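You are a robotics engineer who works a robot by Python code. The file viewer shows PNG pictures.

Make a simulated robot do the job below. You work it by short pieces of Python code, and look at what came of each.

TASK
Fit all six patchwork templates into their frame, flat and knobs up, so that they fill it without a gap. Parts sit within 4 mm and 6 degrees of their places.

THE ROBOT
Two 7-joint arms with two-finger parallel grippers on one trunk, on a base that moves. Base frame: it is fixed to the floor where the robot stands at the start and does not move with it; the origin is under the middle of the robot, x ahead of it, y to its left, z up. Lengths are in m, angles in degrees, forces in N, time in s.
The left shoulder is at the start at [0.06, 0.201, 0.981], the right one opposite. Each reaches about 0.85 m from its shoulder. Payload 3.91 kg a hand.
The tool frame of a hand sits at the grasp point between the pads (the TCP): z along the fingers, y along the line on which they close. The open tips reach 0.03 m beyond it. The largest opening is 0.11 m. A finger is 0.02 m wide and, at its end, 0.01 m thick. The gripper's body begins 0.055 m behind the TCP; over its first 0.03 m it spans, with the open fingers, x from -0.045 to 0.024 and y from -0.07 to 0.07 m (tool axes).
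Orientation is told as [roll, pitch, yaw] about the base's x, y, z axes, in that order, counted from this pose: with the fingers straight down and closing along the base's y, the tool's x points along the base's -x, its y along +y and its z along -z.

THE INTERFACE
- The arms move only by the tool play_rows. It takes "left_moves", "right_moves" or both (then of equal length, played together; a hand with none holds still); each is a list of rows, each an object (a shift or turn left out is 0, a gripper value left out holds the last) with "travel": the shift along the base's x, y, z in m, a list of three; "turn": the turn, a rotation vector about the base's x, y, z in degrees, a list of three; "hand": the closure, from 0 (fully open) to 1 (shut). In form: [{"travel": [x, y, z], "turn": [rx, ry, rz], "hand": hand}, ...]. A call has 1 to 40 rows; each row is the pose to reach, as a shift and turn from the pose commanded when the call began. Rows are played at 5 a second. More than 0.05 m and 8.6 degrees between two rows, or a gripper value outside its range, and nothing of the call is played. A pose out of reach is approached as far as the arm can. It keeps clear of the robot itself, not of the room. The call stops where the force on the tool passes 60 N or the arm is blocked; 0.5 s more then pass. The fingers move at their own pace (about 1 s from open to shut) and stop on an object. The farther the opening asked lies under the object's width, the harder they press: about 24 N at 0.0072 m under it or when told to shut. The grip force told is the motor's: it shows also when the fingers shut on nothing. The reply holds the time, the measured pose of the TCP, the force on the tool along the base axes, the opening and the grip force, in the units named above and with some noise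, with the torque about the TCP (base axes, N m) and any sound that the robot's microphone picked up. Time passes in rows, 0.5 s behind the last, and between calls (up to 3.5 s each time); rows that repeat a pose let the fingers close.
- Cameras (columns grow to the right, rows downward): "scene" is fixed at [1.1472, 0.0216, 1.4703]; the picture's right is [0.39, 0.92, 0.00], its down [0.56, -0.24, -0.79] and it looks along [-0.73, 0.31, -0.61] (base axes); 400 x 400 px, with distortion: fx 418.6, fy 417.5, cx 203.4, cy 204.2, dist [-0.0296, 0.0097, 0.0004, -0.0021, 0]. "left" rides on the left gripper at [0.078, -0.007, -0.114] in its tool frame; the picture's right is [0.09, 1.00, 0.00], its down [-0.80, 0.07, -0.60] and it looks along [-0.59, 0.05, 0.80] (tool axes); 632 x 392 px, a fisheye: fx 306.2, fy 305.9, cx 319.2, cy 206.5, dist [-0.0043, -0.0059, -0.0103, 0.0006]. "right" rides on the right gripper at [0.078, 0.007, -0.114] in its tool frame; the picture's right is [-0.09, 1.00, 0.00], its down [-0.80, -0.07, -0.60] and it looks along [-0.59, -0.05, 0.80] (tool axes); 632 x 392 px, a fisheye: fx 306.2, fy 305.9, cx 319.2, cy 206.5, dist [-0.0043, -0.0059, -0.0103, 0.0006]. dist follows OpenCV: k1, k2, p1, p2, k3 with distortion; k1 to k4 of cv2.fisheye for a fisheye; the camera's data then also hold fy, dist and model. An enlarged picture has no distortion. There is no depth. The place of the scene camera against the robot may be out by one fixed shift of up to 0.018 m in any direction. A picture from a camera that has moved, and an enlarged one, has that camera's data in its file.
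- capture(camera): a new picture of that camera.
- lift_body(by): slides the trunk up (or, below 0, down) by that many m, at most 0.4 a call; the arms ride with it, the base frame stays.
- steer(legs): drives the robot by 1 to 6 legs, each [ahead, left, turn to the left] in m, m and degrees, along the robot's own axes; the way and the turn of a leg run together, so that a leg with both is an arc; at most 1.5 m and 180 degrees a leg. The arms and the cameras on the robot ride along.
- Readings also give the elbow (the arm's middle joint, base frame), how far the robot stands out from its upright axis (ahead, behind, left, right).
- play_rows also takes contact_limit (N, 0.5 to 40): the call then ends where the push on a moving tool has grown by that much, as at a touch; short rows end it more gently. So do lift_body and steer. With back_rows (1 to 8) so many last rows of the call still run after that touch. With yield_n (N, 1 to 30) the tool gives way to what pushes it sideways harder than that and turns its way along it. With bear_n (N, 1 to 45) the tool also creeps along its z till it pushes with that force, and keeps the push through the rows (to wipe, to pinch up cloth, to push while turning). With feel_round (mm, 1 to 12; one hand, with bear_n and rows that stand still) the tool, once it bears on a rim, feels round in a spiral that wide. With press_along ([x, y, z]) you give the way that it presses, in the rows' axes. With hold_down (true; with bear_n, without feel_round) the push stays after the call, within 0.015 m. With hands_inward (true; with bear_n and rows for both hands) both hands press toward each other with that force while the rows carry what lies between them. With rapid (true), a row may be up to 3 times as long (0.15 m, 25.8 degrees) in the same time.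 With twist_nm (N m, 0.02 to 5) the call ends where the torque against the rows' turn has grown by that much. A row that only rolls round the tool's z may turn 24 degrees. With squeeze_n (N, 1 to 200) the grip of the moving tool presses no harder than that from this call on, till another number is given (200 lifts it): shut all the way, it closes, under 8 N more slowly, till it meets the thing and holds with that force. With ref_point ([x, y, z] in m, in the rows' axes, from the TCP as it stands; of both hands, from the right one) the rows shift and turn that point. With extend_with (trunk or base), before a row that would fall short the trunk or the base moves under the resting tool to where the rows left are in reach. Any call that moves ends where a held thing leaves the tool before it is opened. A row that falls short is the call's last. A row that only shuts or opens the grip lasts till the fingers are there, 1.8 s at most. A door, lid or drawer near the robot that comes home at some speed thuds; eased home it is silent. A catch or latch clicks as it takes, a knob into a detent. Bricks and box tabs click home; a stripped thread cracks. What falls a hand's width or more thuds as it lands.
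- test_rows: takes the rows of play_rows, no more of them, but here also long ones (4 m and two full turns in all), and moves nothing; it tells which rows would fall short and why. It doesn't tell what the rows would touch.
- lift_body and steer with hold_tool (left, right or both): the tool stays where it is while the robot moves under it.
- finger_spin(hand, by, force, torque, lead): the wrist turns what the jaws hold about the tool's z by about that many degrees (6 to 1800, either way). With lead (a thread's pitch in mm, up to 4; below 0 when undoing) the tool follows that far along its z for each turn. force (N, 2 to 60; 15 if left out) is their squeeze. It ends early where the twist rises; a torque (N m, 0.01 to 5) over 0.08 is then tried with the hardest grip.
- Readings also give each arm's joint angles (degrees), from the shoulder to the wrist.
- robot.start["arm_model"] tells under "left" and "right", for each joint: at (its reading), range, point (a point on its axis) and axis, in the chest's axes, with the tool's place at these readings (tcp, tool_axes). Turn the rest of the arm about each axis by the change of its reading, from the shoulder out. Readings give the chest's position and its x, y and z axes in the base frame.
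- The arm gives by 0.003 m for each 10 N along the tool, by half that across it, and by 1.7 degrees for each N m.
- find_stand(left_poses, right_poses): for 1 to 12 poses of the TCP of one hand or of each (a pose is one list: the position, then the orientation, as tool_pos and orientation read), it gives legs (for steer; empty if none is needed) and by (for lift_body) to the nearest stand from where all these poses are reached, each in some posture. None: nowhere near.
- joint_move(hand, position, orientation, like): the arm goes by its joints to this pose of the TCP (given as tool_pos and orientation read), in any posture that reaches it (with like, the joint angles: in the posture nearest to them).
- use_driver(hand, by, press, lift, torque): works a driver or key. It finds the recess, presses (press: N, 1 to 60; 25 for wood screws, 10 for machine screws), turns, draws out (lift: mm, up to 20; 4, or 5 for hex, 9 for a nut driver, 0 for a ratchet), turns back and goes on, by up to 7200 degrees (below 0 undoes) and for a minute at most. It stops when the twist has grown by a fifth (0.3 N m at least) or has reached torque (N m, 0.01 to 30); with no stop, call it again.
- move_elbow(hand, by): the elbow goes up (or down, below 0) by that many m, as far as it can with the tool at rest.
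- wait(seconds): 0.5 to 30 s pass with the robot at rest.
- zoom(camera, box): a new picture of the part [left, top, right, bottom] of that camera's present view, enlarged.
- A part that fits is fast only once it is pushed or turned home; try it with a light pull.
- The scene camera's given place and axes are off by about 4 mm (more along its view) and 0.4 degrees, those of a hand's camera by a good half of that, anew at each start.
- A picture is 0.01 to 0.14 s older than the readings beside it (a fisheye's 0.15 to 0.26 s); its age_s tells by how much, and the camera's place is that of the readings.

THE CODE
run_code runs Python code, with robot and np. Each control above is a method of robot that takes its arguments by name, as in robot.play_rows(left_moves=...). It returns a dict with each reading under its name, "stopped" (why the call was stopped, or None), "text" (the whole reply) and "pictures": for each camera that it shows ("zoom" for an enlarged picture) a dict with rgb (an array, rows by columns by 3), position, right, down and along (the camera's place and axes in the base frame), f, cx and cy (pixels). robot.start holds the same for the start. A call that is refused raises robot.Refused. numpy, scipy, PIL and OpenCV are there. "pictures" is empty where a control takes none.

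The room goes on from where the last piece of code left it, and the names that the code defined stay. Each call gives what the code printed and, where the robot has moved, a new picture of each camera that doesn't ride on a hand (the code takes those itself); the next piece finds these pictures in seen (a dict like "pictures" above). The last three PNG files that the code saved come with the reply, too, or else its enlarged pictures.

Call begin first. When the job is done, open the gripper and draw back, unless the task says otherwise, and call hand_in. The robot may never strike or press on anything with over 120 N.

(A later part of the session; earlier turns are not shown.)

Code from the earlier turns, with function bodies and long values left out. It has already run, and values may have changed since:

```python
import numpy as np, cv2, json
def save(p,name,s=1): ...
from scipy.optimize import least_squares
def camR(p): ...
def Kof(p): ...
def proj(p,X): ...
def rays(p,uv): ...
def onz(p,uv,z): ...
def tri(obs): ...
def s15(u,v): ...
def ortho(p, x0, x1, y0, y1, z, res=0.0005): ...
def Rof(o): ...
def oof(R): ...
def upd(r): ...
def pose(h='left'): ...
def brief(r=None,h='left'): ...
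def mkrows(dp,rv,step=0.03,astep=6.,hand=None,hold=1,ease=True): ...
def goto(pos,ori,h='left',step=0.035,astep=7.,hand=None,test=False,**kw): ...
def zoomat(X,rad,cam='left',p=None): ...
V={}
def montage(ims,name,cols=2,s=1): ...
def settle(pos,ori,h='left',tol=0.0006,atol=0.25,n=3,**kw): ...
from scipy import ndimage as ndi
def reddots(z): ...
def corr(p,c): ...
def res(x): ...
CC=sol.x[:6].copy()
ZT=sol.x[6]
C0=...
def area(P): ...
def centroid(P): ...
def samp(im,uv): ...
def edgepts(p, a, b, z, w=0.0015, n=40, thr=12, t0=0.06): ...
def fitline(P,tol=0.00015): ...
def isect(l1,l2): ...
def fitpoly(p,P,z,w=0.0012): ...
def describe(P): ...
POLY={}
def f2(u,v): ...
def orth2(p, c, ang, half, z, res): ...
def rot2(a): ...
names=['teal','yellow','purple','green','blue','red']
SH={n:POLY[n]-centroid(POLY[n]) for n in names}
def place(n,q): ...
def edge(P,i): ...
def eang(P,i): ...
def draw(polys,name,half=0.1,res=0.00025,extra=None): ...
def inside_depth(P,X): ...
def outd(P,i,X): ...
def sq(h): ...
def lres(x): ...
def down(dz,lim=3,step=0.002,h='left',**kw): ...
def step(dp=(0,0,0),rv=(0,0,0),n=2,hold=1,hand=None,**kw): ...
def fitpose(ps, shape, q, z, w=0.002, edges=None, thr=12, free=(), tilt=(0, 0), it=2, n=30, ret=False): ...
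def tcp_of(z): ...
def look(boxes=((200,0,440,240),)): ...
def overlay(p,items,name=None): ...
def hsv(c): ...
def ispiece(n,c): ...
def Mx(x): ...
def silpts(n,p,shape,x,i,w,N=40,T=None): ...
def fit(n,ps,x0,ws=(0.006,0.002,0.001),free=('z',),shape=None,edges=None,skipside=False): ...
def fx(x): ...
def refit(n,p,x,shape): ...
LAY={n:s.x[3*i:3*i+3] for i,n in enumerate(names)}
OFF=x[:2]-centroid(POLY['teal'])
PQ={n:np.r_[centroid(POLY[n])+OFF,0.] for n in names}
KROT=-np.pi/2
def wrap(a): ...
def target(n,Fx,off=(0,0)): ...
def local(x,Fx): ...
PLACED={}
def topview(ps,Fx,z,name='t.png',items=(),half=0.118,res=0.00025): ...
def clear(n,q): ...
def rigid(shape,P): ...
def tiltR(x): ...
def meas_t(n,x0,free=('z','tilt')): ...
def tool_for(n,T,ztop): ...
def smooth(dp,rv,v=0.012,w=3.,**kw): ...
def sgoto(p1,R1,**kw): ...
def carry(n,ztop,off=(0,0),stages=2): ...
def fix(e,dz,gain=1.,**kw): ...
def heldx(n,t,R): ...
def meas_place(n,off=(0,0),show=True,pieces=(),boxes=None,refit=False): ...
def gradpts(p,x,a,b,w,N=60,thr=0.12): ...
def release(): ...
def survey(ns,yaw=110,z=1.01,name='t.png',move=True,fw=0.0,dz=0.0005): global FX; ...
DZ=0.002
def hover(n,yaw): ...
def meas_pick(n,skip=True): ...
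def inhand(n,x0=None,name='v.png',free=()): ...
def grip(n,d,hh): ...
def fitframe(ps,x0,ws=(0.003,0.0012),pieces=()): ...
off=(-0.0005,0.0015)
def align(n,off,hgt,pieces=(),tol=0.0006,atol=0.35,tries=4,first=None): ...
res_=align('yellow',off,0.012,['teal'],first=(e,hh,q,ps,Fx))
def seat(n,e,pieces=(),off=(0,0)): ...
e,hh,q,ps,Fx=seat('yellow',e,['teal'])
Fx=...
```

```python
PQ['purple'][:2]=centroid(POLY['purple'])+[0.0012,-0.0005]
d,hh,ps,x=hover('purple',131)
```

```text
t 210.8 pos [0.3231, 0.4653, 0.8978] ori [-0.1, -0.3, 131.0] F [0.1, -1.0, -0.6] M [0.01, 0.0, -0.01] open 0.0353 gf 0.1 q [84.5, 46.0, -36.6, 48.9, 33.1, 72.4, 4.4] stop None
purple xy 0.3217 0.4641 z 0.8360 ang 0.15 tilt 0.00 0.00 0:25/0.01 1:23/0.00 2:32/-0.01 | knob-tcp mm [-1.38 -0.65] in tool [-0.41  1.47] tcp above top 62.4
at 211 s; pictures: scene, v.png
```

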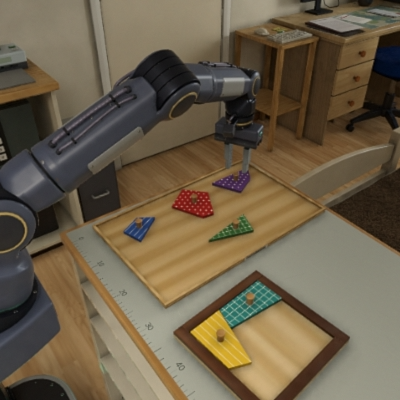

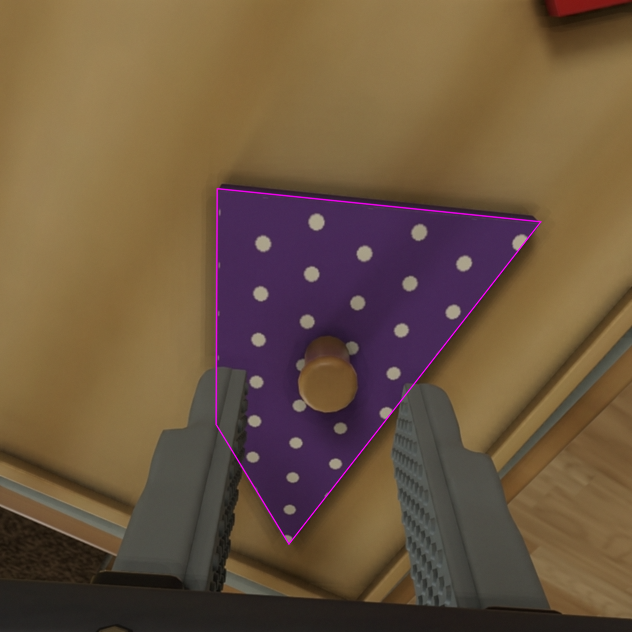

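```python
def toppts(n,p,shape,x,i,w,N=40):
    Rm=Mx(x); o=x[[0,1,3]]; a,b=edge(shape,i); d=(b-a)/np.linalg.norm(b-a); nr=np.array([d[1],-d[0]])
    s=np.arange(-w-0.0008,w+0.0008,0.00005); ts=np.linspace(0.06,0.94,N)
    q=a+(b-a)*ts[:,None,None]+s[None,:,None]*nr
    if 'imf' not in p: p['imf']=p['rgb'].astype('f4')
    def S_(q):
        uv=proj(p,np.c_[q.reshape(-1,2),np.zeros(N*len(s))]@Rm.T+o); return samp(p['imf'],uv).reshape(N,len(s),3),uv.reshape(N,len(s),2)
    C,uv=S_(q); C=(C+S_(q+d*0.0004)[0]+S_(q-d*0.0004)[0])/3; out=[]
    for k in range(N):
        if np.isnan(C[k]).any(): continue
        cs=ndi.gaussian_filter1d(C[k],3,axis=0,mode='nearest')
        if not ispiece(n,cs[:1])[0]: continue
        L=np.log(cs.sum(1)+20); g=-np.gradient(L)*10; gm=g[10:-10].max()
        if gm<0.05: continue
        jj=[i for i in range(10,len(g)-10) if g[i]>=max(0.05,0.45*gm) and g[i]>=g[i+1]]
        if not jj: continue
        jj=jj[0]
        if L[:jj].max()-L[0]>0.1: continue
        ww=np.arange(jj-7,jj+8); wt=np.clip(g[ww]-0.5*g[jj],0,None); jf=(ww*wt).sum()/wt.sum()
        out.append([np.interp(jf,np.arange(len(s)),uv[k,:,0]),np.interp(jf,np.arange(len(s)),uv[k,:,1])])
    return np.array(out).reshape(-1,2)
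def fit(n,ps,x0,ws=(0.006,0.002,0.001),free=('z',),shape=None,edges=None,skipside=False):
    if isinstance(ps,dict): ps=[ps]
    if shape is None: shape=sq(0.111) if n=='frame' else SH[n]
    x=np.r_[x0,np.zeros(6-len(x0))].astype(float); xi=x.copy(); idx=[0,1,2]+([3] if 'z' in free else [])+([4,5] if 'tilt' in free else [])
    for w in ws:
        data=[]
        for p in ps:
            c=(Mx(x).T@(np.asarray(p['position'])-x[[0,1,3]]))[:2]
            for i in (edges if edges is not None else range(len(shape))):
                if skipside and outd(shape,i,[c])[0]>0:
                    if n=='frame' or w>0.0021: continue
                    uv,zz,tg=toppts(n,p,shape,x,i,w),0.,'t'
                else:
                    uv,zz=silpts(n,p,shape,x,i,w,60 if n=='frame' else 40); tg='b' if zz<0 else ''
                if len(uv)>=3: data.append((p,i,rays(p,uv),zz,tg))
        def rs(v):
            y=x.copy(); y[idx]=v; Rm=Mx(y); o=y[[0,1,3]]; out=[]
            for p,i,d,zz,tg in data:
                c=Rm.T@(np.asarray(p['position'])-o); dl=d@Rm; X=c+dl*((zz-c[2])/dl[:,2])[:,None]
                out.append(outd(shape,i,X[:,:2])*1000)
            out.append([(y[3]-xi[3])*1000*0.06,np.degrees(y[4])*0.1,np.degrees(y[5])*0.1]); out.append((y[:3]-xi[:3])*[20,20,1])
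            return np.concatenate(out)
        s=least_squares(rs,x[idx],loss='soft_l1',f_scale=0.2,x_scale=0.001)
        s=least_squares(rs,s.x,loss='cauchy',f_scale=0.25,x_scale=0.001); x[idx]=s.x
    info=[]; k=0
    for p,i,d,zz,tg in data:
        e=s.fun[k:k+len(d)]; k+=len(d); info.append('%d%s:%d/%.2f'%(i,tg,(np.abs(e-np.median(e))<0.2).sum(),np.median(e)))
    return x,' '.join(info)
d,hh,ps,x=meas_pick('purple')
if grip('purple',d,hh):
    r=smooth([0,0,0.04],[0,0,0],v=0.008); brief(); inhand('purple')
```

```text
purple xy 0.3215 0.4643 z 0.8357 ang 0.16 tilt 0.00 0.00 0:26/0.03 1:24/-0.02 2:32/0.00 3t:40/-0.01 | knob-tcp mm [-1.57 -0.41] in tool [-0.72  1.45] tcp above top 62.7
purple xy 0.3206 0.4641 z 0.8372 ang 0.14 tilt 0.00 0.00 0:23/-0.00 1:18/-0.00 2:28/-0.00 3t:40/-0.00 | knob-tcp mm [0.67 1.17] in tool [-0.44 -1.27] tcp above top 43.2
t 214.0 pos [0.321, 0.4636, 0.8713] ori [-0.1, -0.3, 131.0] F [-0.2, -0.5, 0.2] M [-0.01, 0.02, -0.04] open 0.0353 gf 0.0 q [85.2, 48.7, -35.8, 49.0, 33.8, 69.6, 3.9] stop None
purple xy 0.3200 0.4647 z 0.8386 ang 0.20 tilt 0.00 0.00 0:21/0.00 1:19/-0.01 2:27/-0.01 3t:37/0.01 | knob-tcp mm [ 1.13 -0.49] in tool [ 1.11 -0.53] tcp above top 31.3
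purple xy 0.3236 0.4638 z 0.8387 ang 0.01 tilt 0.00 0.00 0:21/0.01 1:20/-0.00 2:25/-0.01 3t:39/-0.00 | knob-tcp mm [0.44 0.4 ] in tool [-0.01 -0.6 ] tcp above top 32.3
t 216.7 pos [0.3217, 0.4629, 0.8716] ori [0.0, -0.2, 131.0] F [-0.5, 0.5, 0.2] M [-0.01, 0.01, 0.0] open 0.0143 gf 24.1 q [85.0, 48.3, -35.8, 49.5, 33.7, 69.5, 3.9] stop None
held purple xy 0.3229 0.4639 z 0.8385 ang 0.04 tilt 0.00 0.00 0:36/0.01 2:24/-0.05 3t:37/0.00 rel [-0.21 -0.56 32.54] dang 0.03
t 218.6 pos [0.3222, 0.4618, 0.9121] ori [0.0, -0.3, 131.0] F [-0.3, -0.3, -1.3] M [-0.02, 0.02, 0.01] open 0.0143 gf 24.2 q [84.8, 44.7, -36.5, 48.8, 32.3, 73.6, 4.5] stop None
held purple xy 0.3203 0.4632 z 0.8797 ang 0.01 tilt 0.03 0.02 0:36/0.05 2:25/0.07 3t:17/0.05 rel [-0.22 -0.5  32.54] dang -0.08
at 219 s; pictures: scene, v0.png, v.png
```

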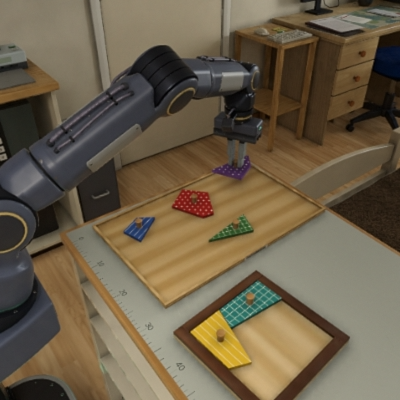

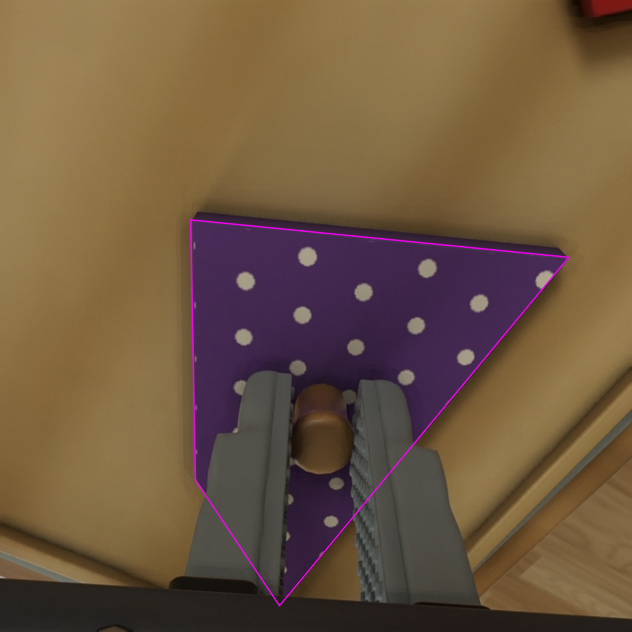

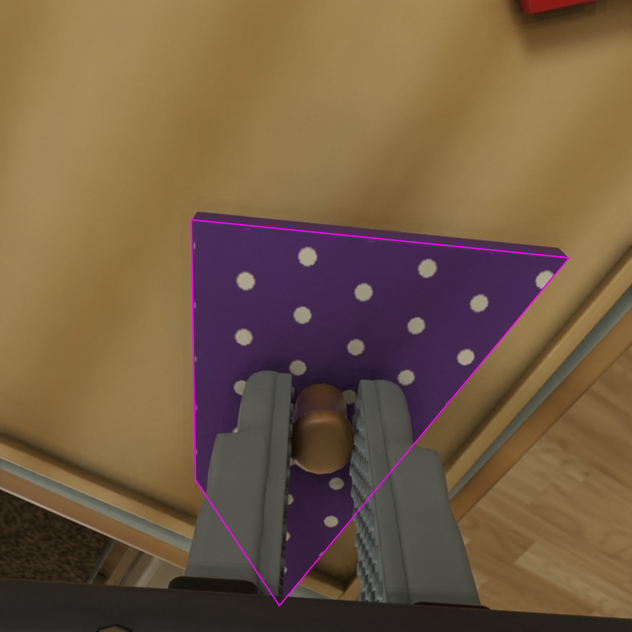

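```python
off=(-0.0006,-0.0001)
if carry('purple',0.879,off,stages=4):
    r=smooth([0,0,-0.023],[0,0,0],v=0.006); brief()
    res_=align('purple',off,0.012,['yellow'])
    if res_:
        e,hh,q,ps,Fx=res_
        if min(clear('purple',q).values())>0.6:
            r=down(hh-0.005,3,0.0015); brief()
            e,hh,q,ps,Fx=meas_place('purple',(0,0),pieces=['yellow'])
```

```text
tool target [0.8474 0.2617 0.9115] [  0.0148  -0.1153 109.7019]
t 222.7 pos [0.4542, 0.4135, 0.9115] ori [0.3, -0.3, 125.9] F [-0.8, 0.0, -0.5] M [0.0, 0.02, -0.02] open 0.0143 gf 23.4 q [60.7, 31.4, -41.1, 78.0, 25.0, 58.4, 8.2] stop None
held purple xy 0.4528 0.4128 z 0.8788 ang -5.02 tilt 0.05 0.17 0:35/0.06 2:27/0.08 3t:36/0.02 rel [-0.2  -0.5  32.54] dang -0.07
t 227.1 pos [0.5835, 0.3619, 0.9131] ori [-0.3, -0.3, 120.3] F [-0.3, -0.5, -0.1] M [0.0, 0.03, 0.0] open 0.0143 gf 23.8 q [37.9, 24.0, -43.1, 93.9, 15.3, 48.6, 22.3] stop None
held purple xy 0.5833 0.3611 z 0.8791 ang -10.69 tilt 0.30 -0.28 2:27/0.00 3t:38/-0.00 rel [-0.21 -0.43 32.54] dang -0.08
t 231.0 pos [0.716, 0.3115, 0.9112] ori [0.0, 0.3, 114.8] F [-0.2, 0.4, 0.1] M [-0.01, 0.01, 0.01] open 0.0143 gf 24.3 q [17.5, 25.6, -43.3, 97.9, 8.6, 46.3, 40.3] stop None
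held purple xy 0.7160 0.3113 z 0.8781 ang -16.19 tilt -0.30 -0.24 0:35/0.02 1:3/-0.12 2:13/0.04 3t:38/0.00 rel [-0.19 -0.56 32.54] dang -0.14
t 235.0 pos [0.8478, 0.2617, 0.9093] ori [0.2, -0.2, 109.8] F [-0.1, 0.6, 0.1] M [-0.01, -0.01, 0.0] open 0.0143 gf 23.9 q [2.9, 34.1, -41.2, 91.7, 7.2, 48.9, 55.1] stop None
t 236.4 pos [0.8474, 0.2615, 0.8882] ori [0.2, -0.2, 109.8] F [0.0, -0.6, -0.4] M [-0.05, 0.01, 0.02] open 0.0143 gf 24.3 q [4.9, 36.4, -39.9, 92.5, 8.5, 45.8, 54.1] stop None
 held xy 0.8473 0.2621 z 0.8560 ang -21.01 tilt 0.18 0.09 slip [-0.07  0.03 -0.11] 0:24/0.03 2:10/0.04 3t:39/0.02 0:37/0.05 1:3/-0.17 2:27/0.07 3t:38/0.02 2:11/0.03 3t:12/-0.00
 frame xy 0.7766 0.2873 z 0.8392 ang 19.61 tilt 0.00 0.00 o1:20/-0.05 i2:30/0.01 ye1:4/-0.01 o1:39/-0.01 i2:27/0.01 ye1:7/-0.02 o1:41/-0.00 o3:12/0.40 i2:39/-0.03 ye1:25/0.04 ye2:17/-0.80
 => err mm [ 0.63 -0.2 ] deg -0.2 top over frame top 16.8 clear {'wall': 1.36, 'yellow': 1.09}
t 237.4 pos [0.8476, 0.2618, 0.8837] ori [0.1, -0.2, 109.8] F [0.5, -1.1, 0.1] M [-0.02, 0.02, 0.01] open 0.0143 gf 24.2 q [5.3, 37.0, -39.6, 92.4, 8.8, 45.2, 53.9] stop None
 held xy 0.8475 0.2630 z 0.8515 ang -20.93 tilt 0.14 0.04 slip [-0.08  0.04 -0.1 ] 0:24/0.04 2:10/0.04 3t:40/0.02 0:38/0.06 1:3/-0.13 2:26/0.10 3t:38/0.03 2:10/0.03 3t:12/-0.00
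 frame xy 0.7764 0.2877 z 0.8401 ang 19.64 tilt 0.00 0.00 o1:19/-0.02 i2:29/-0.00 o1:38/-0.02 i2:25/-0.04 ye1:7/-0.01 o1:39/0.01 o3:11/0.35 i2:38/0.01 ye1:26/0.05 ye2:22/-0.94
 => err mm [ 0.18 -0.62] deg -0.25 top over frame top 11.4 clear {'wall': 0.77, 'yellow': 1.5}
t 238.2 pos [0.8489, 0.2605, 0.8835] ori [0.2, -0.3, 109.4] F [0.1, -0.4, -0.2] M [-0.01, -0.05, 0.0] open 0.0143 gf 23.9 q [5.2, 37.0, -39.5, 92.4, 8.7, 45.3, 53.6] stop None
 held xy 0.8483 0.2608 z 0.8506 ang -21.42 tilt 0.07 0.13 slip [-0.07  0.03 -0.12] 0:24/0.04 2:10/0.05 3t:40/0.01 0:37/0.05 1:2/-0.16 2:27/0.08 3t:39/0.02 2:10/0.04 3t:12/0.00
 frame xy 0.7761 0.2860 z 0.8393 ang 19.66 tilt 0.00 0.00 o1:19/-0.02 i2:29/-0.01 o1:37/-0.02 i2:25/-0.00 ye1:7/-0.01 o1:39/0.01 o3:13/0.25 i2:35/0.00 ye1:26/0.04 ye2:21/-0.99
 => err mm [-0.84 -0.08] deg 0.26 top over frame top 11.3 clear {'wall': -0.18, 'yellow': 2.35}
t 239.0 pos [0.847, 0.2608, 0.8831] ori [0.2, -0.3, 109.4] F [0.6, -0.1, 0.1] M [0.02, -0.01, 0.0] open 0.0143 gf 24.1 q [5.2, 36.9, -39.5, 92.5, 8.7, 45.2, 53.6] stop None
 held xy 0.8469 0.2607 z 0.8531 ang -21.45 tilt 0.09 0.18 slip [-0.07  0.04 -0.11] 0:24/0.04 2:10/0.05 3t:40/0.02 0:38/0.05 1:2/-0.11 2:27/0.08 3t:38/0.03 2:10/0.05 3t:12/-0.00
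 frame xy 0.7752 0.2863 z 0.8419 ang 19.62 tilt 0.00 0.00 o1:19/-0.02 i2:29/-0.02 o1:37/-0.02 i2:27/0.02 ye1:7/-0.02 o1:39/0.00 o3:12/0.28 i2:35/-0.01 ye1:26/0.04 ye2:20/-0.99
 => err mm [-0.39  0.15] deg 0.24 top over frame top 11.3 clear {'wall': 0.33, 'yellow': 1.94}
at 239 s; pictures: scene, v.png, t.png
```

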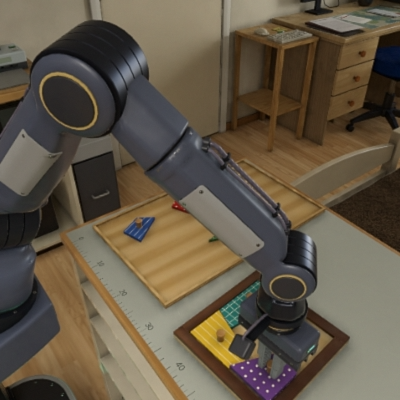

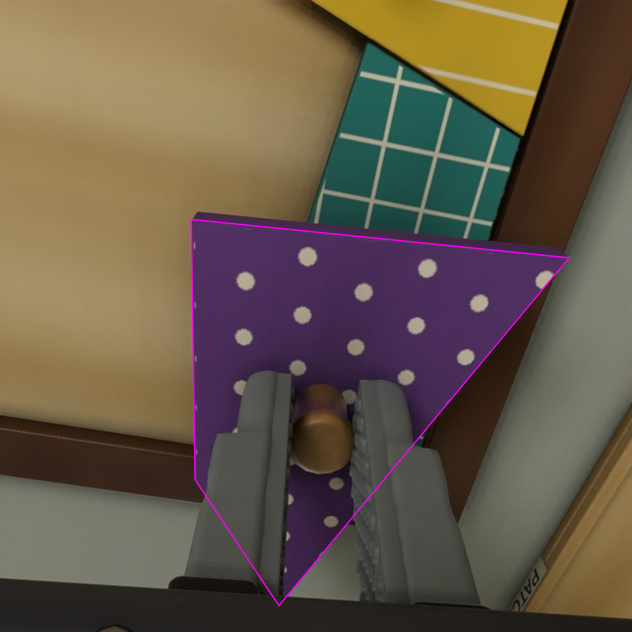

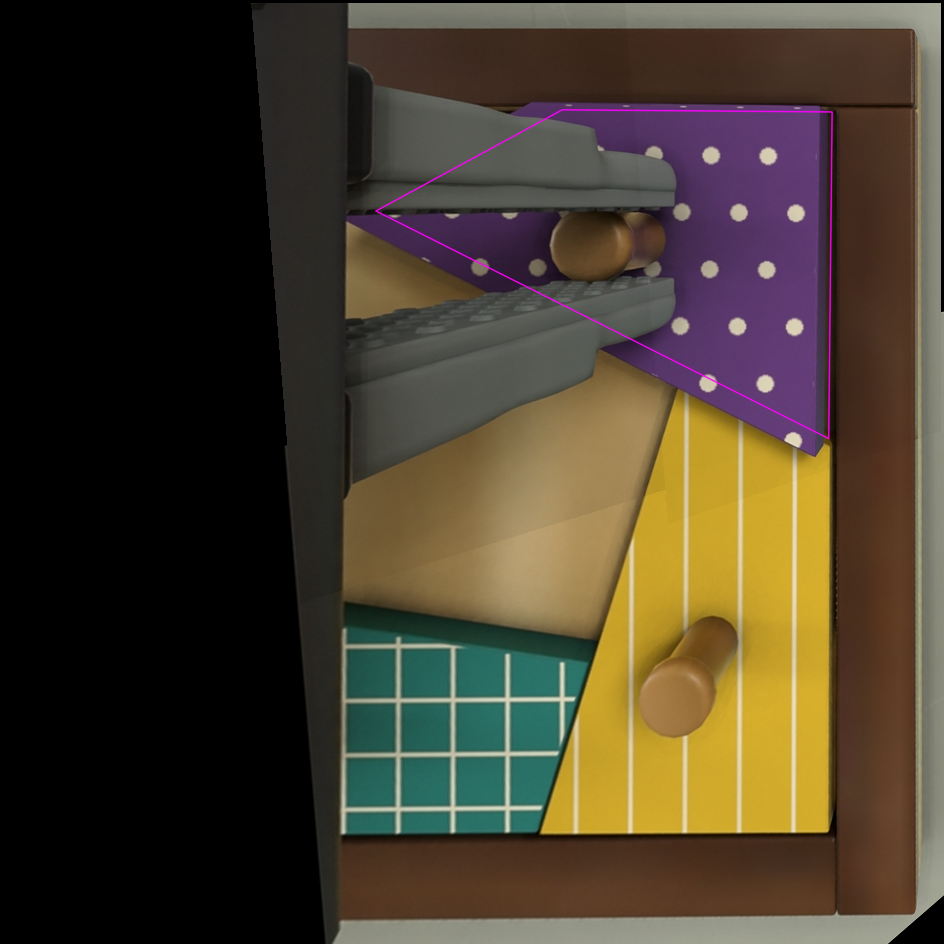

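```python
r=step([-0.0006,0.0,-0.0008],[0,0,0.2],n=2,contact_limit=3)
e,hh,q,ps,Fx=meas_place('purple',off,pieces=['yellow'])
if min(clear('purple',q).values())>0.5:
    r=down(hh-0.005,2.5,0.001); brief()
    e,hh,q,ps,Fx=meas_place('purple',(0,0),pieces=['yellow'])
```

```text
held xy 0.8467 0.2610 z 0.8484 ang -21.42 tilt 0.07 0.13 slip [ 0.    0.02 -0.12] 0:23/0.04 2:9/0.16 3t:40/0.02 0:39/0.05 2:27/0.10 3t:39/0.02 2:10/0.14 3t:12/0.01
 frame xy 0.7757 0.2866 z 0.8375 ang 19.60 tilt 0.00 0.00 o1:19/-0.02 i2:29/0.00 o1:37/-0.01 i2:27/0.03 ye1:7/-0.10 o1:39/0.01 o3:11/0.60 i2:40/0.01 ye1:25/-0.04 ye2:25/-0.28
 => err mm [0.27 0.22] deg 0.2 top over frame top 10.9 clear {'wall': 0.99, 'yellow': 1.35}
t 241.4 pos [0.8478, 0.2602, 0.8767] ori [0.2, -0.2, 109.9] F [0.8, -0.2, -0.5] M [0.01, -0.06, 0.01] open 0.0143 gf 23.9 q [5.8, 37.7, -39.2, 92.6, 9.2, 44.3, 53.7] stop None
 held xy 0.8465 0.2616 z 0.8438 ang -20.90 tilt 0.09 0.23 slip [-0.01 -0.07 -0.21] 0:23/0.03 2:8/0.02 3t:40/0.01 0:37/0.05 2:24/0.04 3t:39/0.01 2:6/0.35 3t:12/0.02
 frame xy 0.7759 0.2868 z 0.8397 ang 19.63 tilt 0.00 0.00 o1:18/-0.04 i2:29/-0.03 o1:35/-0.02 i2:26/-0.03 ye1:7/0.20 o1:37/0.00 o3:10/-0.04 i2:42/-0.02 ye1:28/0.10 ye2:14/-0.01
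 => err mm [ 1.   -0.69] deg -0.29 top over frame top 4.0 clear {'wall': 1.38, 'yellow': 1.05}
at 241 s; pictures: scene, t.png
```

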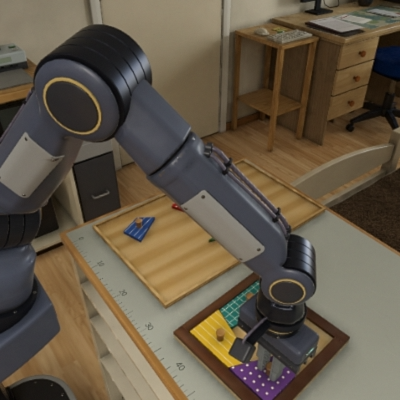

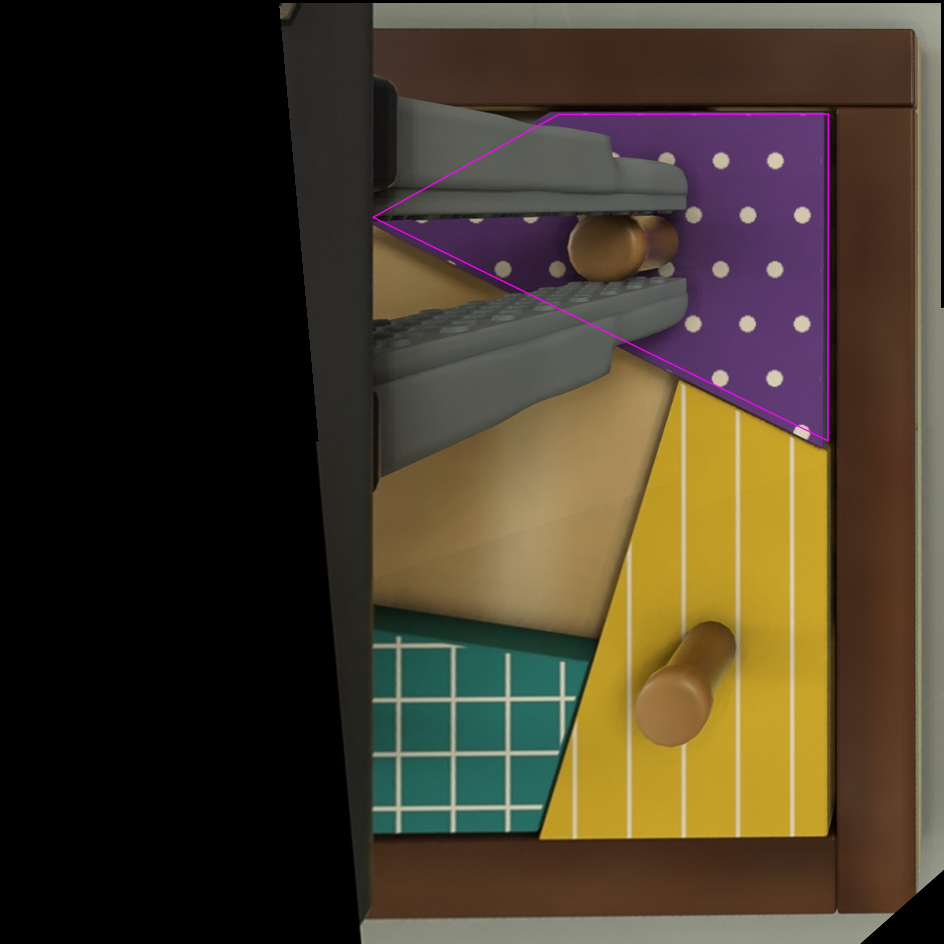

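```python
r=step(np.r_[e[:2]*0.9,0],[0,0,np.degrees(e[2])*0.8],n=2,contact_limit=3); brief()
e,hh,q,ps,Fx=meas_place('purple',(0,0),pieces=[])
e,hh,q,ps,Fx=seat('purple',e,[])
if hh<0.003 and np.linalg.norm(e[:2])<0.0015:
    release(); pls,Fx=survey(['teal','yellow','purple'],yaw=110,z=1.02,fw=-0.005,dz=DZ)
```

```text
t 242.2 pos [0.8478, 0.2605, 0.8757] ori [0.2, -0.2, 109.5] F [-0.3, -0.6, -0.1] M [0.0, 0.04, 0.0] open 0.0143 gf 24.1 q [5.8, 37.8, -39.0, 92.6, 9.1, 44.3, 53.4] stop None
 held xy 0.8483 0.2608 z 0.8423 ang -21.46 tilt 0.10 0.20 slip [-0.   -0.1  -0.15] 0:24/0.03 2:10/0.04 3t:32/-0.01 0:37/0.04 1:3/-0.34 2:27/0.05 3t:29/0.01 2:11/0.01 3t:10/-0.00
 frame xy 0.7768 0.2877 z 0.8384 ang 19.07 tilt 0.00 0.00 o1:18/-0.02 i2:28/0.01 o1:36/-0.01 i2:26/-0.01 o1:37/0.01 o3:10/-0.03 i2:42/0.02
 => err mm [-0.11  0.28] deg -0.29 top over frame top 3.9 clear {'wall': 0.66, 'yellow': 2.26}
t 244.1 pos [0.848, 0.26, 0.8756] ori [0.3, -0.1, 109.4] F [-0.3, 1.0, -0.7] M [0.01, -0.01, 0.01] open 0.0143 gf 24.4 q [5.7, 37.8, -39.1, 92.7, 9.1, 44.3, 53.5] stop stopped in row 3 (left hand): the force on the tool changed by as much as was asked; the commanded pose now lies on the row's line, as far along as the tool got
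 held xy 0.8483 0.2603 z 0.8423 ang -21.47 tilt 0.08 0.23 slip [ 0.01 -0.16 -0.09] 0:18/-0.08 2:11/-0.01 3t:32/-0.01 0:38/0.10 1:3/-0.03 2:27/0.13 3t:29/0.01 2:11/-0.04 3t:12/-0.07
 frame xy 0.7765 0.2873 z 0.8390 ang 19.57 tilt 0.00 0.00 o1:17/-0.04 i2:29/0.00 o1:35/-0.01 i2:26/-0.01 o1:36/0.01 o3:10/0.03 i2:42/0.00
 => err mm [-0.22  0.98] deg 0.21 top over frame top 3.3 clear {'wall': -0.22, 'yellow': 2.26}
at 244 s; pictures: scene, t.png
```

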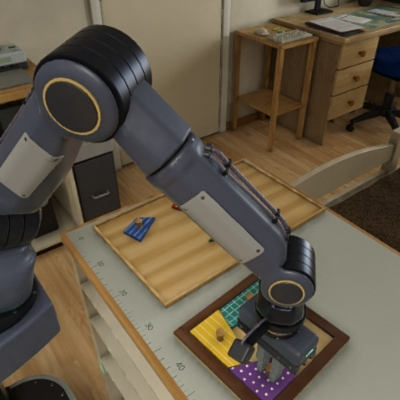

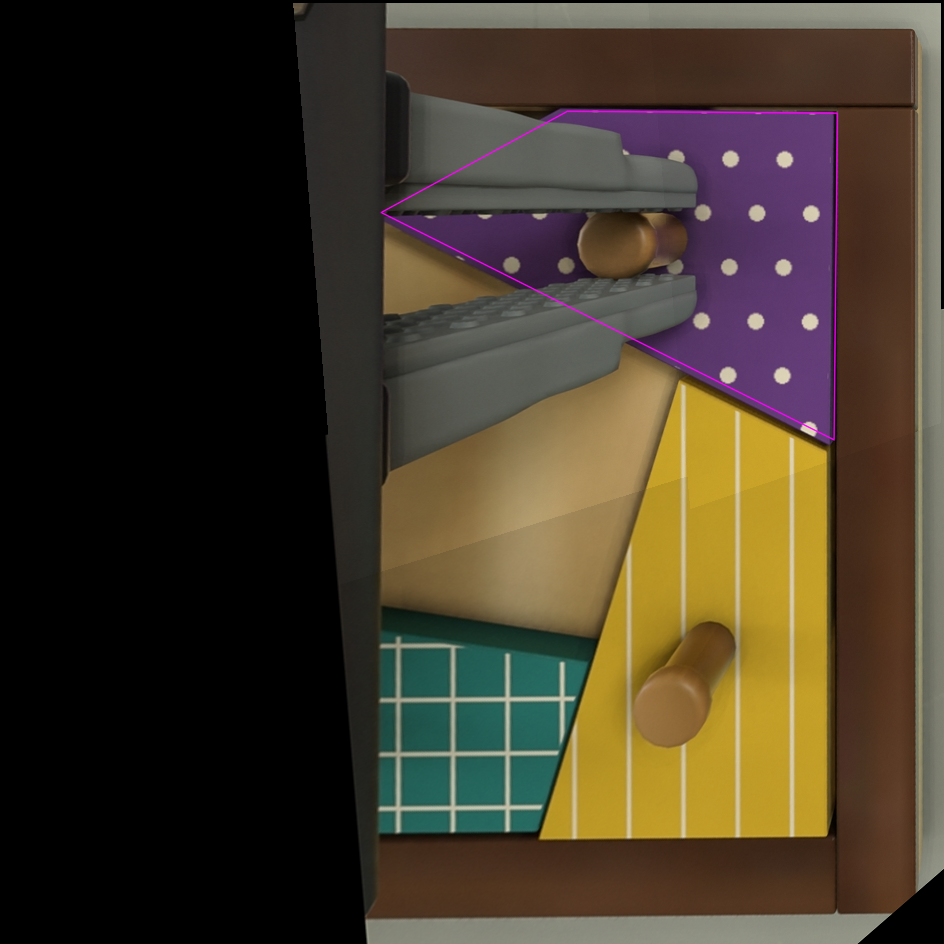

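```python
release(); pls,Fx=survey(['teal','yellow','purple'],yaw=110,z=1.02,fw=-0.005,dz=DZ)
for n in PLACED:
    x,info=fit(n,pls,np.r_[PLACED[n],DZ],ws=(0.001,),free=('z','tilt'),skipside=True); print(n,fx(x),info)
zs=robot.zoom(camera='scene',box=[180,290,300,400])['pictures']['zoom']; save(zs,'s.png',2.5)
```

```text
t 245.6 pos [0.8485, 0.2598, 0.8762] ori [0.4, -0.1, 109.4] F [-0.2, -0.4, -0.5] M [-0.03, -0.04, -0.01] open 0.0282 gf 0.0 q [5.8, 38.0, -39.0, 92.5, 9.1, 44.3, 53.4] stop None
t 247.4 pos [0.8485, 0.2604, 0.9057] ori [0.4, -0.1, 109.4] F [0.0, -0.2, -0.5] M [0.0, -0.01, 0.02] open 0.0282 gf 0.1 q [3.3, 34.7, -40.7, 91.9, 7.3, 48.3, 54.7] stop None
frame xy 0.7770 0.2880 z 0.8380 ang 19.74 tilt 0.30 0.08 1:34/0.03 2:25/-0.01 1:38/0.00 2:17/-0.11 3:40/-0.01 0:34/-0.03 3:35/0.02
teal off mm [0.4  1.43] deg -0.02 0t:21/0.01 1t:28/0.14 2:15/0.67 3:35/0.07 0t:21/0.01 1t:13/0.06 3:12/0.15
yellow off mm [-1.21 -0.22] deg -0.03 0t:33/0.08 1:15/0.08 3:8/0.03 1:12/0.11 2:7/0.35 0t:19/0.05 1:35/0.11 2:35/0.46 3:40/0.09
purple off mm [-0.44  0.17] deg -0.5 1:36/0.03 0:39/-0.07 1:36/0.06 3:40/0.04 3:4/0.21
teal {'wall': 1.14, 'yellow': 1.0}
yellow {'wall': 0.75, 'teal': 1.0, 'purple': 2.59}
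purple {'wall': 0.26, 'yellow': 2.59}
teal xy -0.0360 -0.0617 z 0.0035 ang -36.67 tilt 0.01 0.17 0t:23/0.00 1t:34/0.01 2:15/0.00 3:37/-0.01 0t:25/-0.01 1t:14/-0.03 3:13/0.05
yellow xy 0.0603 -0.0426 z 0.0032 ang 85.16 tilt -0.39 -0.33 0t:33/0.01 1:15/-0.01 3:8/-0.02 1:11/0.00 2:7/-0.05 0t:19/-0.03 1:34/0.01 2:34/0.01 3:40/0.02
purple xy 0.0480 0.0578 z 0.0058 ang 48.81 tilt -0.28 -0.45 1:36/-0.03 2t:7/0.07 0:38/0.04 1:36/0.00 2t:33/0.00 3:40/-0.02 2t:3/0.12 3:4/0.07
at 251 s; pictures: scene, t.png, s.png
```

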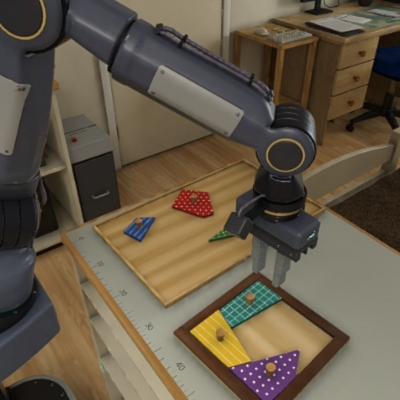

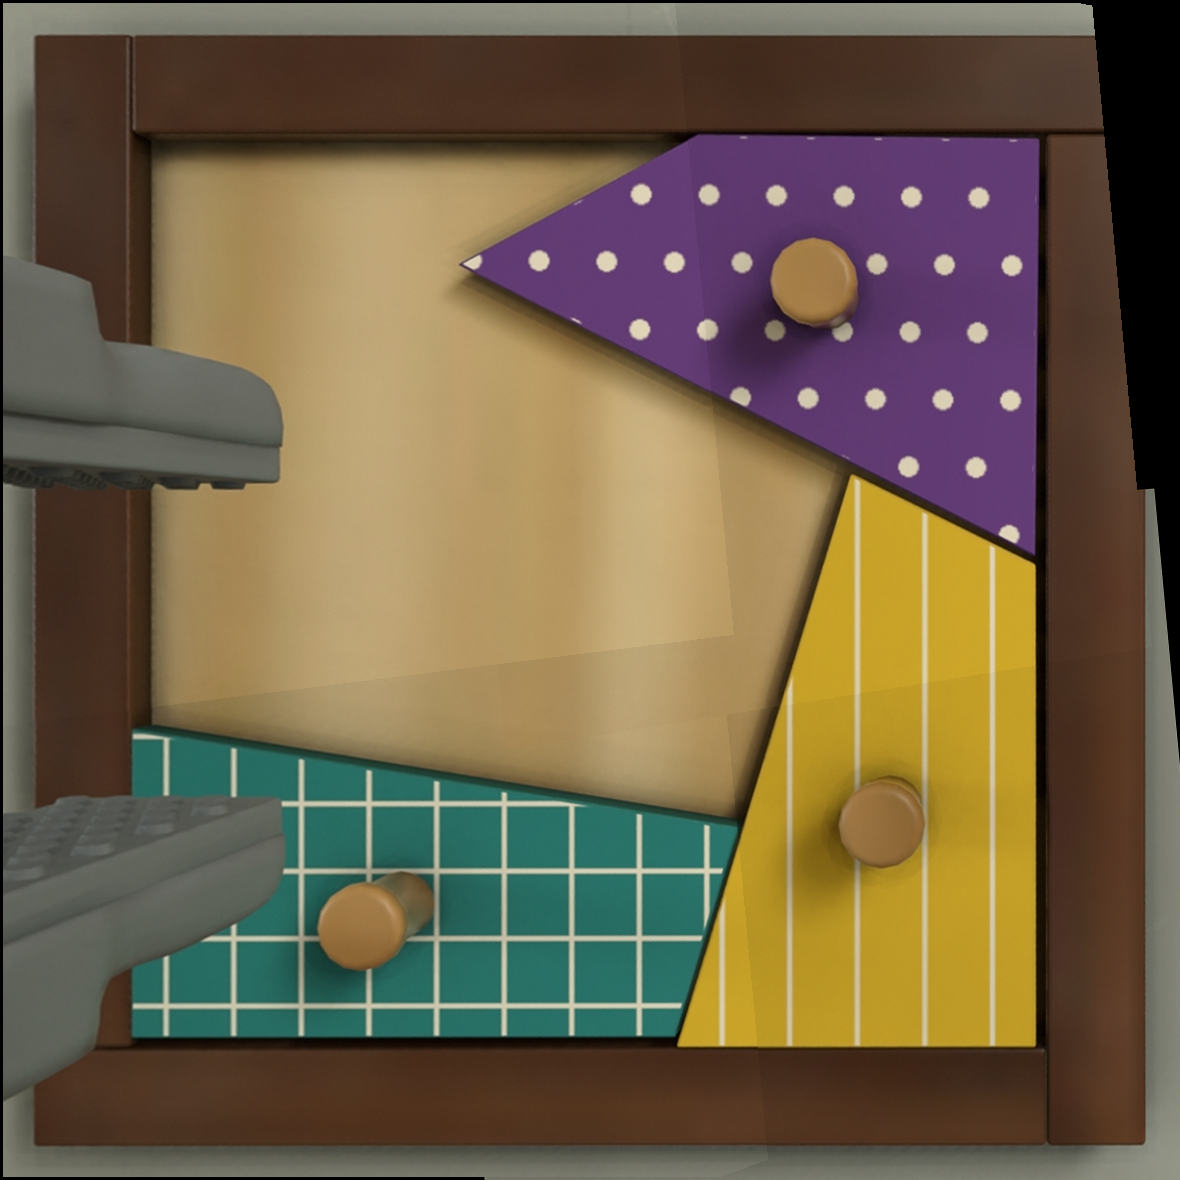

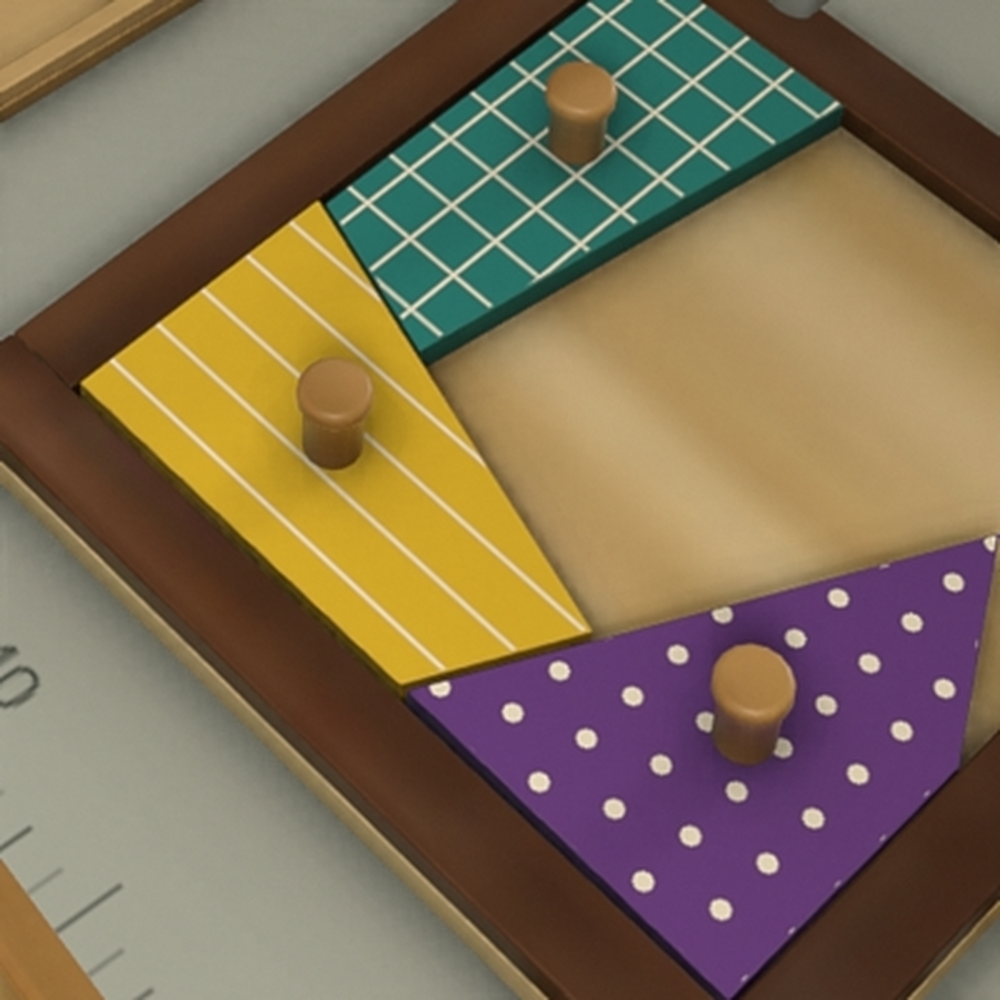

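```python
def edgecloud(n,p,x,shape,i,w=0.0015,onlyaway=False):
    Rm=Mx(x); c=Rm.T@(np.asarray(p['position'])-x[[0,1,3]])
    if outd(shape,i,[c[:2]])[0]>0:
        if onlyaway: return np.zeros((0,2))
        uv=toppts(n,p,shape,x,i,w)
    else: uv=silpts(n,p,shape,x,i,w,50)[0]
    if len(uv)==0: return np.zeros((0,2))
    dl=rays(p,uv)@Rm; return (c+dl*(-c[2]/dl[:,2])[:,None])[:,:2]
def refit2(n,ps,x,shape):
    L=[fitline(np.vstack([edgecloud(n,p,x,shape,i) for p in ps])) for i in range(len(shape))]
    return np.array([isect(L[i-1],L[i]) for i in range(len(shape))]),[int(l[2]) for l in L]
DZ=0.003
for n in ['teal','yellow','purple']:
    P,cnt=refit2(n,pls,np.r_[PLACED[n],DZ,0,0],SH[n]); print(n,cnt,*describe(P),'model',describe(SH[n])[0])
    if n=='purple': Ppur=P
GV={'green':[],'blue':[]}
for n,yaws in (('green',(60,176)),('blue',(150,41))):
    c=centroid(POLY[n])+OFF
    for yaw in yaws:
        cs,sn=np.cos(np.radians(yaw)),np.sin(np.radians(yaw))
        r=goto([c[0]+0.035*cs,c[1]+0.035*sn,0.95],[0,0,yaw],hand=0.3); upd(robot.wait(seconds=0.5)); brief()
        z,p=zoomat([c[0],c[1],0.837],0.075); GV[n].append(corr(z,CC))
montage([orth2(p,centroid(POLY[n])+OFF,0,0.075,ZT,0.00025) for n in GV for p in GV[n]],'m.png',2)
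for n in GV:
    for p in [corr(V[n][0][0],CC)]+GV[n]:
        x,info=fit(n,p,np.r_[centroid(POLY[n])+(OFF if p in GV[n] else 0),0,ZT],free=(),skipside=True) if False else fit(n,p,np.r_[centroid(POLY[n])+OFF*0.5,0,ZT+0.0002],free=(),skipside=True)
        P,cnt=refit2(n,[p],x,SH[n]); print(n,info,cnt,*describe(P),'model',describe(SH[n])[0])
```

```text
teal [39, 40, 17, 60] [ 43.5 121.7  61.1 107.6] [106.9  82.3  80.8  89.9] model [ 43.5 121.5  60.9 107.1]
yellow [51, 76, 52, 60] [ 40.8 118.8  71.1  95.5] [116.3  80.6  73.   90. ] model [ 40.8 118.7  71.   95.3]
purple [49, 90, 47, 55] [ 67.5  54.  127.8  82.5] [ 90.1 151.   55.1  63.8] model [ 67.5  53.  126.7  81.7]
t 253.8 pos [0.5138, 0.4063, 0.9503] ori [-0.2, 0.4, 60.1] F [0.3, 0.0, 0.6] M [0.02, 0.02, -0.02] open 0.0772 gf 0.0 q [52.9, 24.6, -38.0, 80.1, 15.3, 60.8, -45.0] stop None
t 258.6 pos [0.4629, 0.3784, 0.9509] ori [0.1, -0.3, 176.0] F [0.2, 0.7, 0.4] M [0.02, -0.04, 0.02] open 0.0772 gf 0.0 q [43.6, 28.7, -62.8, 85.6, 31.8, 62.0, 52.4] stop None
t 261.5 pos [0.3769, 0.1861, 0.9492] ori [0.0, 0.1, 149.9] F [-0.7, 0.0, -0.3] M [0.01, 0.0, 0.01] open 0.0772 gf 0.1 q [41.4, -0.7, -71.1, 118.2, 10.1, 43.9, 16.8] stop None
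t 266.0 pos [0.4362, 0.1933, 0.9493] ori [0.0, 0.3, 40.9] F [0.1, -0.6, 0.0] M [-0.03, 0.0, -0.04] open 0.0772 gf 0.0 q [21.8, -15.5, -68.6, 122.4, -19.9, 44.5, -53.5] stop None
green 0:35/0.03 1t:25/1.05 2:26/0.05 [45, 23, 39] [ 59.7 123.  107.7] [89.9 61.1 29.1] model [ 58.5 120.4 105.4]
green 0:35/0.04 1t:25/1.03 2:33/0.04 [44, 23, 41] [ 59.7 123.  107.6] [89.9 61.  29. ] model [ 58.5 120.4 105.4]
Traceback (most recent call last):
  File "code49", line 28, in <module>
    P,cnt=refit2(n,[p],x,SH[n]); print(n,info,cnt,*describe(P),'model',describe(SH[n])[0])
          ~~~~~~^^^^^^^^^^^^^^^
  File "code49", line 11, in refit2
    L=[fitline(np.vstack([edgecloud(n,p,x,shape,i) for p in ps])) for i in range(len(shape))]
       ~~~~~~~^^^^^^^^^^^^^^^^^^^^^^^^^^^^^^^^^^^^^^^^^^^^^^^^^^^
  File "code9", line 33, in fitline
    return c,d,best.sum()
               ^^^^^^^^
AttributeError: 'NoneType' object has no attribute 'sum'
at 266 s; pictures: scene, m.png
```

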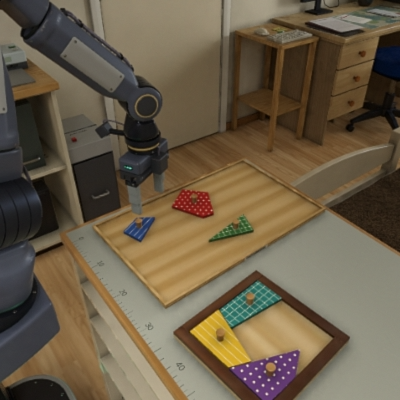

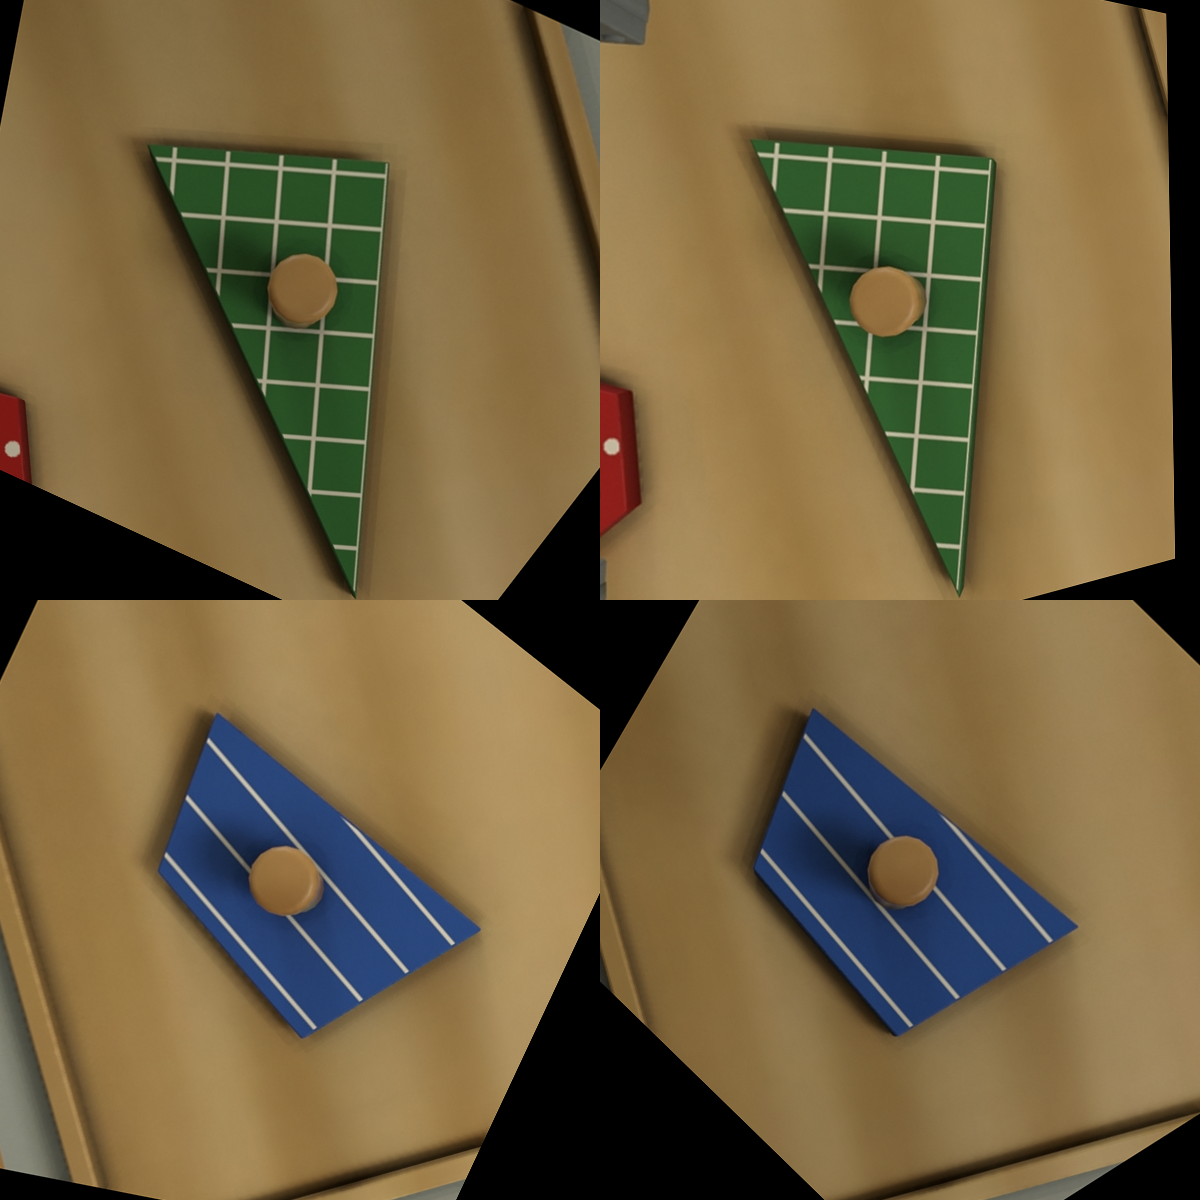

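```python
for n in names:
    p=corr(V[n][0][0],CC); P=onz(p,C0[n],ZT)[:,:2]
    if area(P)<0: P=P[::-1]
    POLY[n]=fitpoly(p,P,ZT)[0]; SH[n]=POLY[n]-centroid(POLY[n])
for p in GV['blue']:
    x,info=fit('blue',p,np.r_[centroid(POLY['blue'])+OFF,0,ZT],skipside=True); print('blue',fx(x),info); PQ['blue']=x[:3].copy()
for p in GV['green']:
    for sk in (True,False):
        x,info=fit('green',p,np.r_[centroid(POLY['green'])+OFF,0,ZT],skipside=sk); print('green',fx(x),info)
PQ['green']=x[:3].copy()
s=least_squares(lres,np.r_[np.concatenate([LAY[n] for n in names]),0.002])
LAY={n:s.x[3*i:3*i+3] for i,n in enumerate(names)}; print('gap',s.x[18],'max',np.abs(s.fun).max())
for n in ['teal','yellow','purple']:
    x,info=fit(n,pls,np.r_[PLACED[n],DZ],ws=(0.002,0.001),free=(),skipside=True); PLACED[n]=q=x[:3]
    print(n,'off mm',np.round((q[:2]-LAY[n][:2])*1000,2),'deg',round(np.degrees(wrap(q[2]-LAY[n][2])),2),info)
for n in names: print(n,clear(n,PLACED.get(n,LAY[n])))
d,hh,ps,x=hover('green',176)
d,hh,ps,x=meas_pick('green',False)
```

```text
blue xy 0.4076 0.1730 z 0.8362 ang -0.01 tilt 0.00 0.00 0:36/-0.02 1:32/0.03 2:38/-0.03 3t:6/0.34
blue xy 0.4067 0.1735 z 0.8379 ang -0.14 tilt 0.00 0.00 0:35/0.03 1:35/-0.04 2t:40/0.06 3:35/-0.02
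green xy 0.4956 0.3762 z 0.8373 ang 0.02 tilt 0.00 0.00 0:36/0.01 1t:28/0.00 2:34/0.00
green xy 0.4961 0.3771 z 0.8345 ang 0.02 tilt 0.00 0.00 0:36/0.01 1b:36/0.02 2:33/0.00
green xy 0.4964 0.3774 z 0.8373 ang -0.08 tilt 0.00 0.00 0:36/-0.00 1:30/0.00
green xy 0.4980 0.3768 z 0.8416 ang -0.06 tilt 0.00 0.00 0:36/0.00 1:29/-0.00 2b:40/0.00
gap 0.00174138007154029 max 0.32332890060726704
teal off mm [0.33 1.63] deg -0.0 0t:22/0.03 1t:31/0.02 2:15/0.12 3:36/-0.02 0t:24/0.02 1t:14/-0.02 3:14/0.05
yellow off mm [-0.98 -0.27] deg -0.05 0t:33/0.01 1:15/-0.03 3:8/-0.08 1:12/-0.01 2:8/-0.11 0t:19/-0.01 1:35/-0.00 2:35/0.02 3:40/-0.00
purple off mm [-0.57 -0.08] deg -0.45 1:36/0.02 2:16/0.11 0:39/-0.05 1:36/0.05 2:37/-0.04 3:40/0.01 2:3/0.06 3:5/0.12
teal {'wall': 1.17, 'yellow': 0.89}
yellow {'wall': 0.61, 'teal': 0.89, 'purple': 1.65}
purple {'wall': 0.63, 'yellow': 1.65}
green {'wall': 1.12, 'purple': 1.12}
blue {'wall': 0.9, 'teal': -0.12}
red {'wall': 27.79, 'teal': 0.1, 'yellow': 0.82, 'purple': 1.24}
t 272.7 pos [0.4976, 0.3753, 0.8998] ori [-0.3, -0.1, 175.8] F [0.0, -0.8, -0.1] M [0.0, -0.01, -0.03] open 0.0351 gf 0.1 q [35.5, 42.3, -75.7, 90.2, 51.1, 62.0, 43.4] stop None
green xy 0.4985 0.3763 z 0.8373 ang -0.11 tilt 0.00 0.00 0:25/0.01 1:25/0.00 | knob-tcp mm [2.24 2.48] in tool [ 2.05 -2.64] tcp above top 61.2
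green xy 0.4984 0.3763 z 0.8371 ang -0.08 tilt 0.00 0.00 0:25/0.01 1:25/0.00 2b:40/-0.00 | knob-tcp mm [2.1  2.52] in tool [ 1.9  -2.67] tcp above top 61.4
at 273 s; pictures: scene, v.png
```

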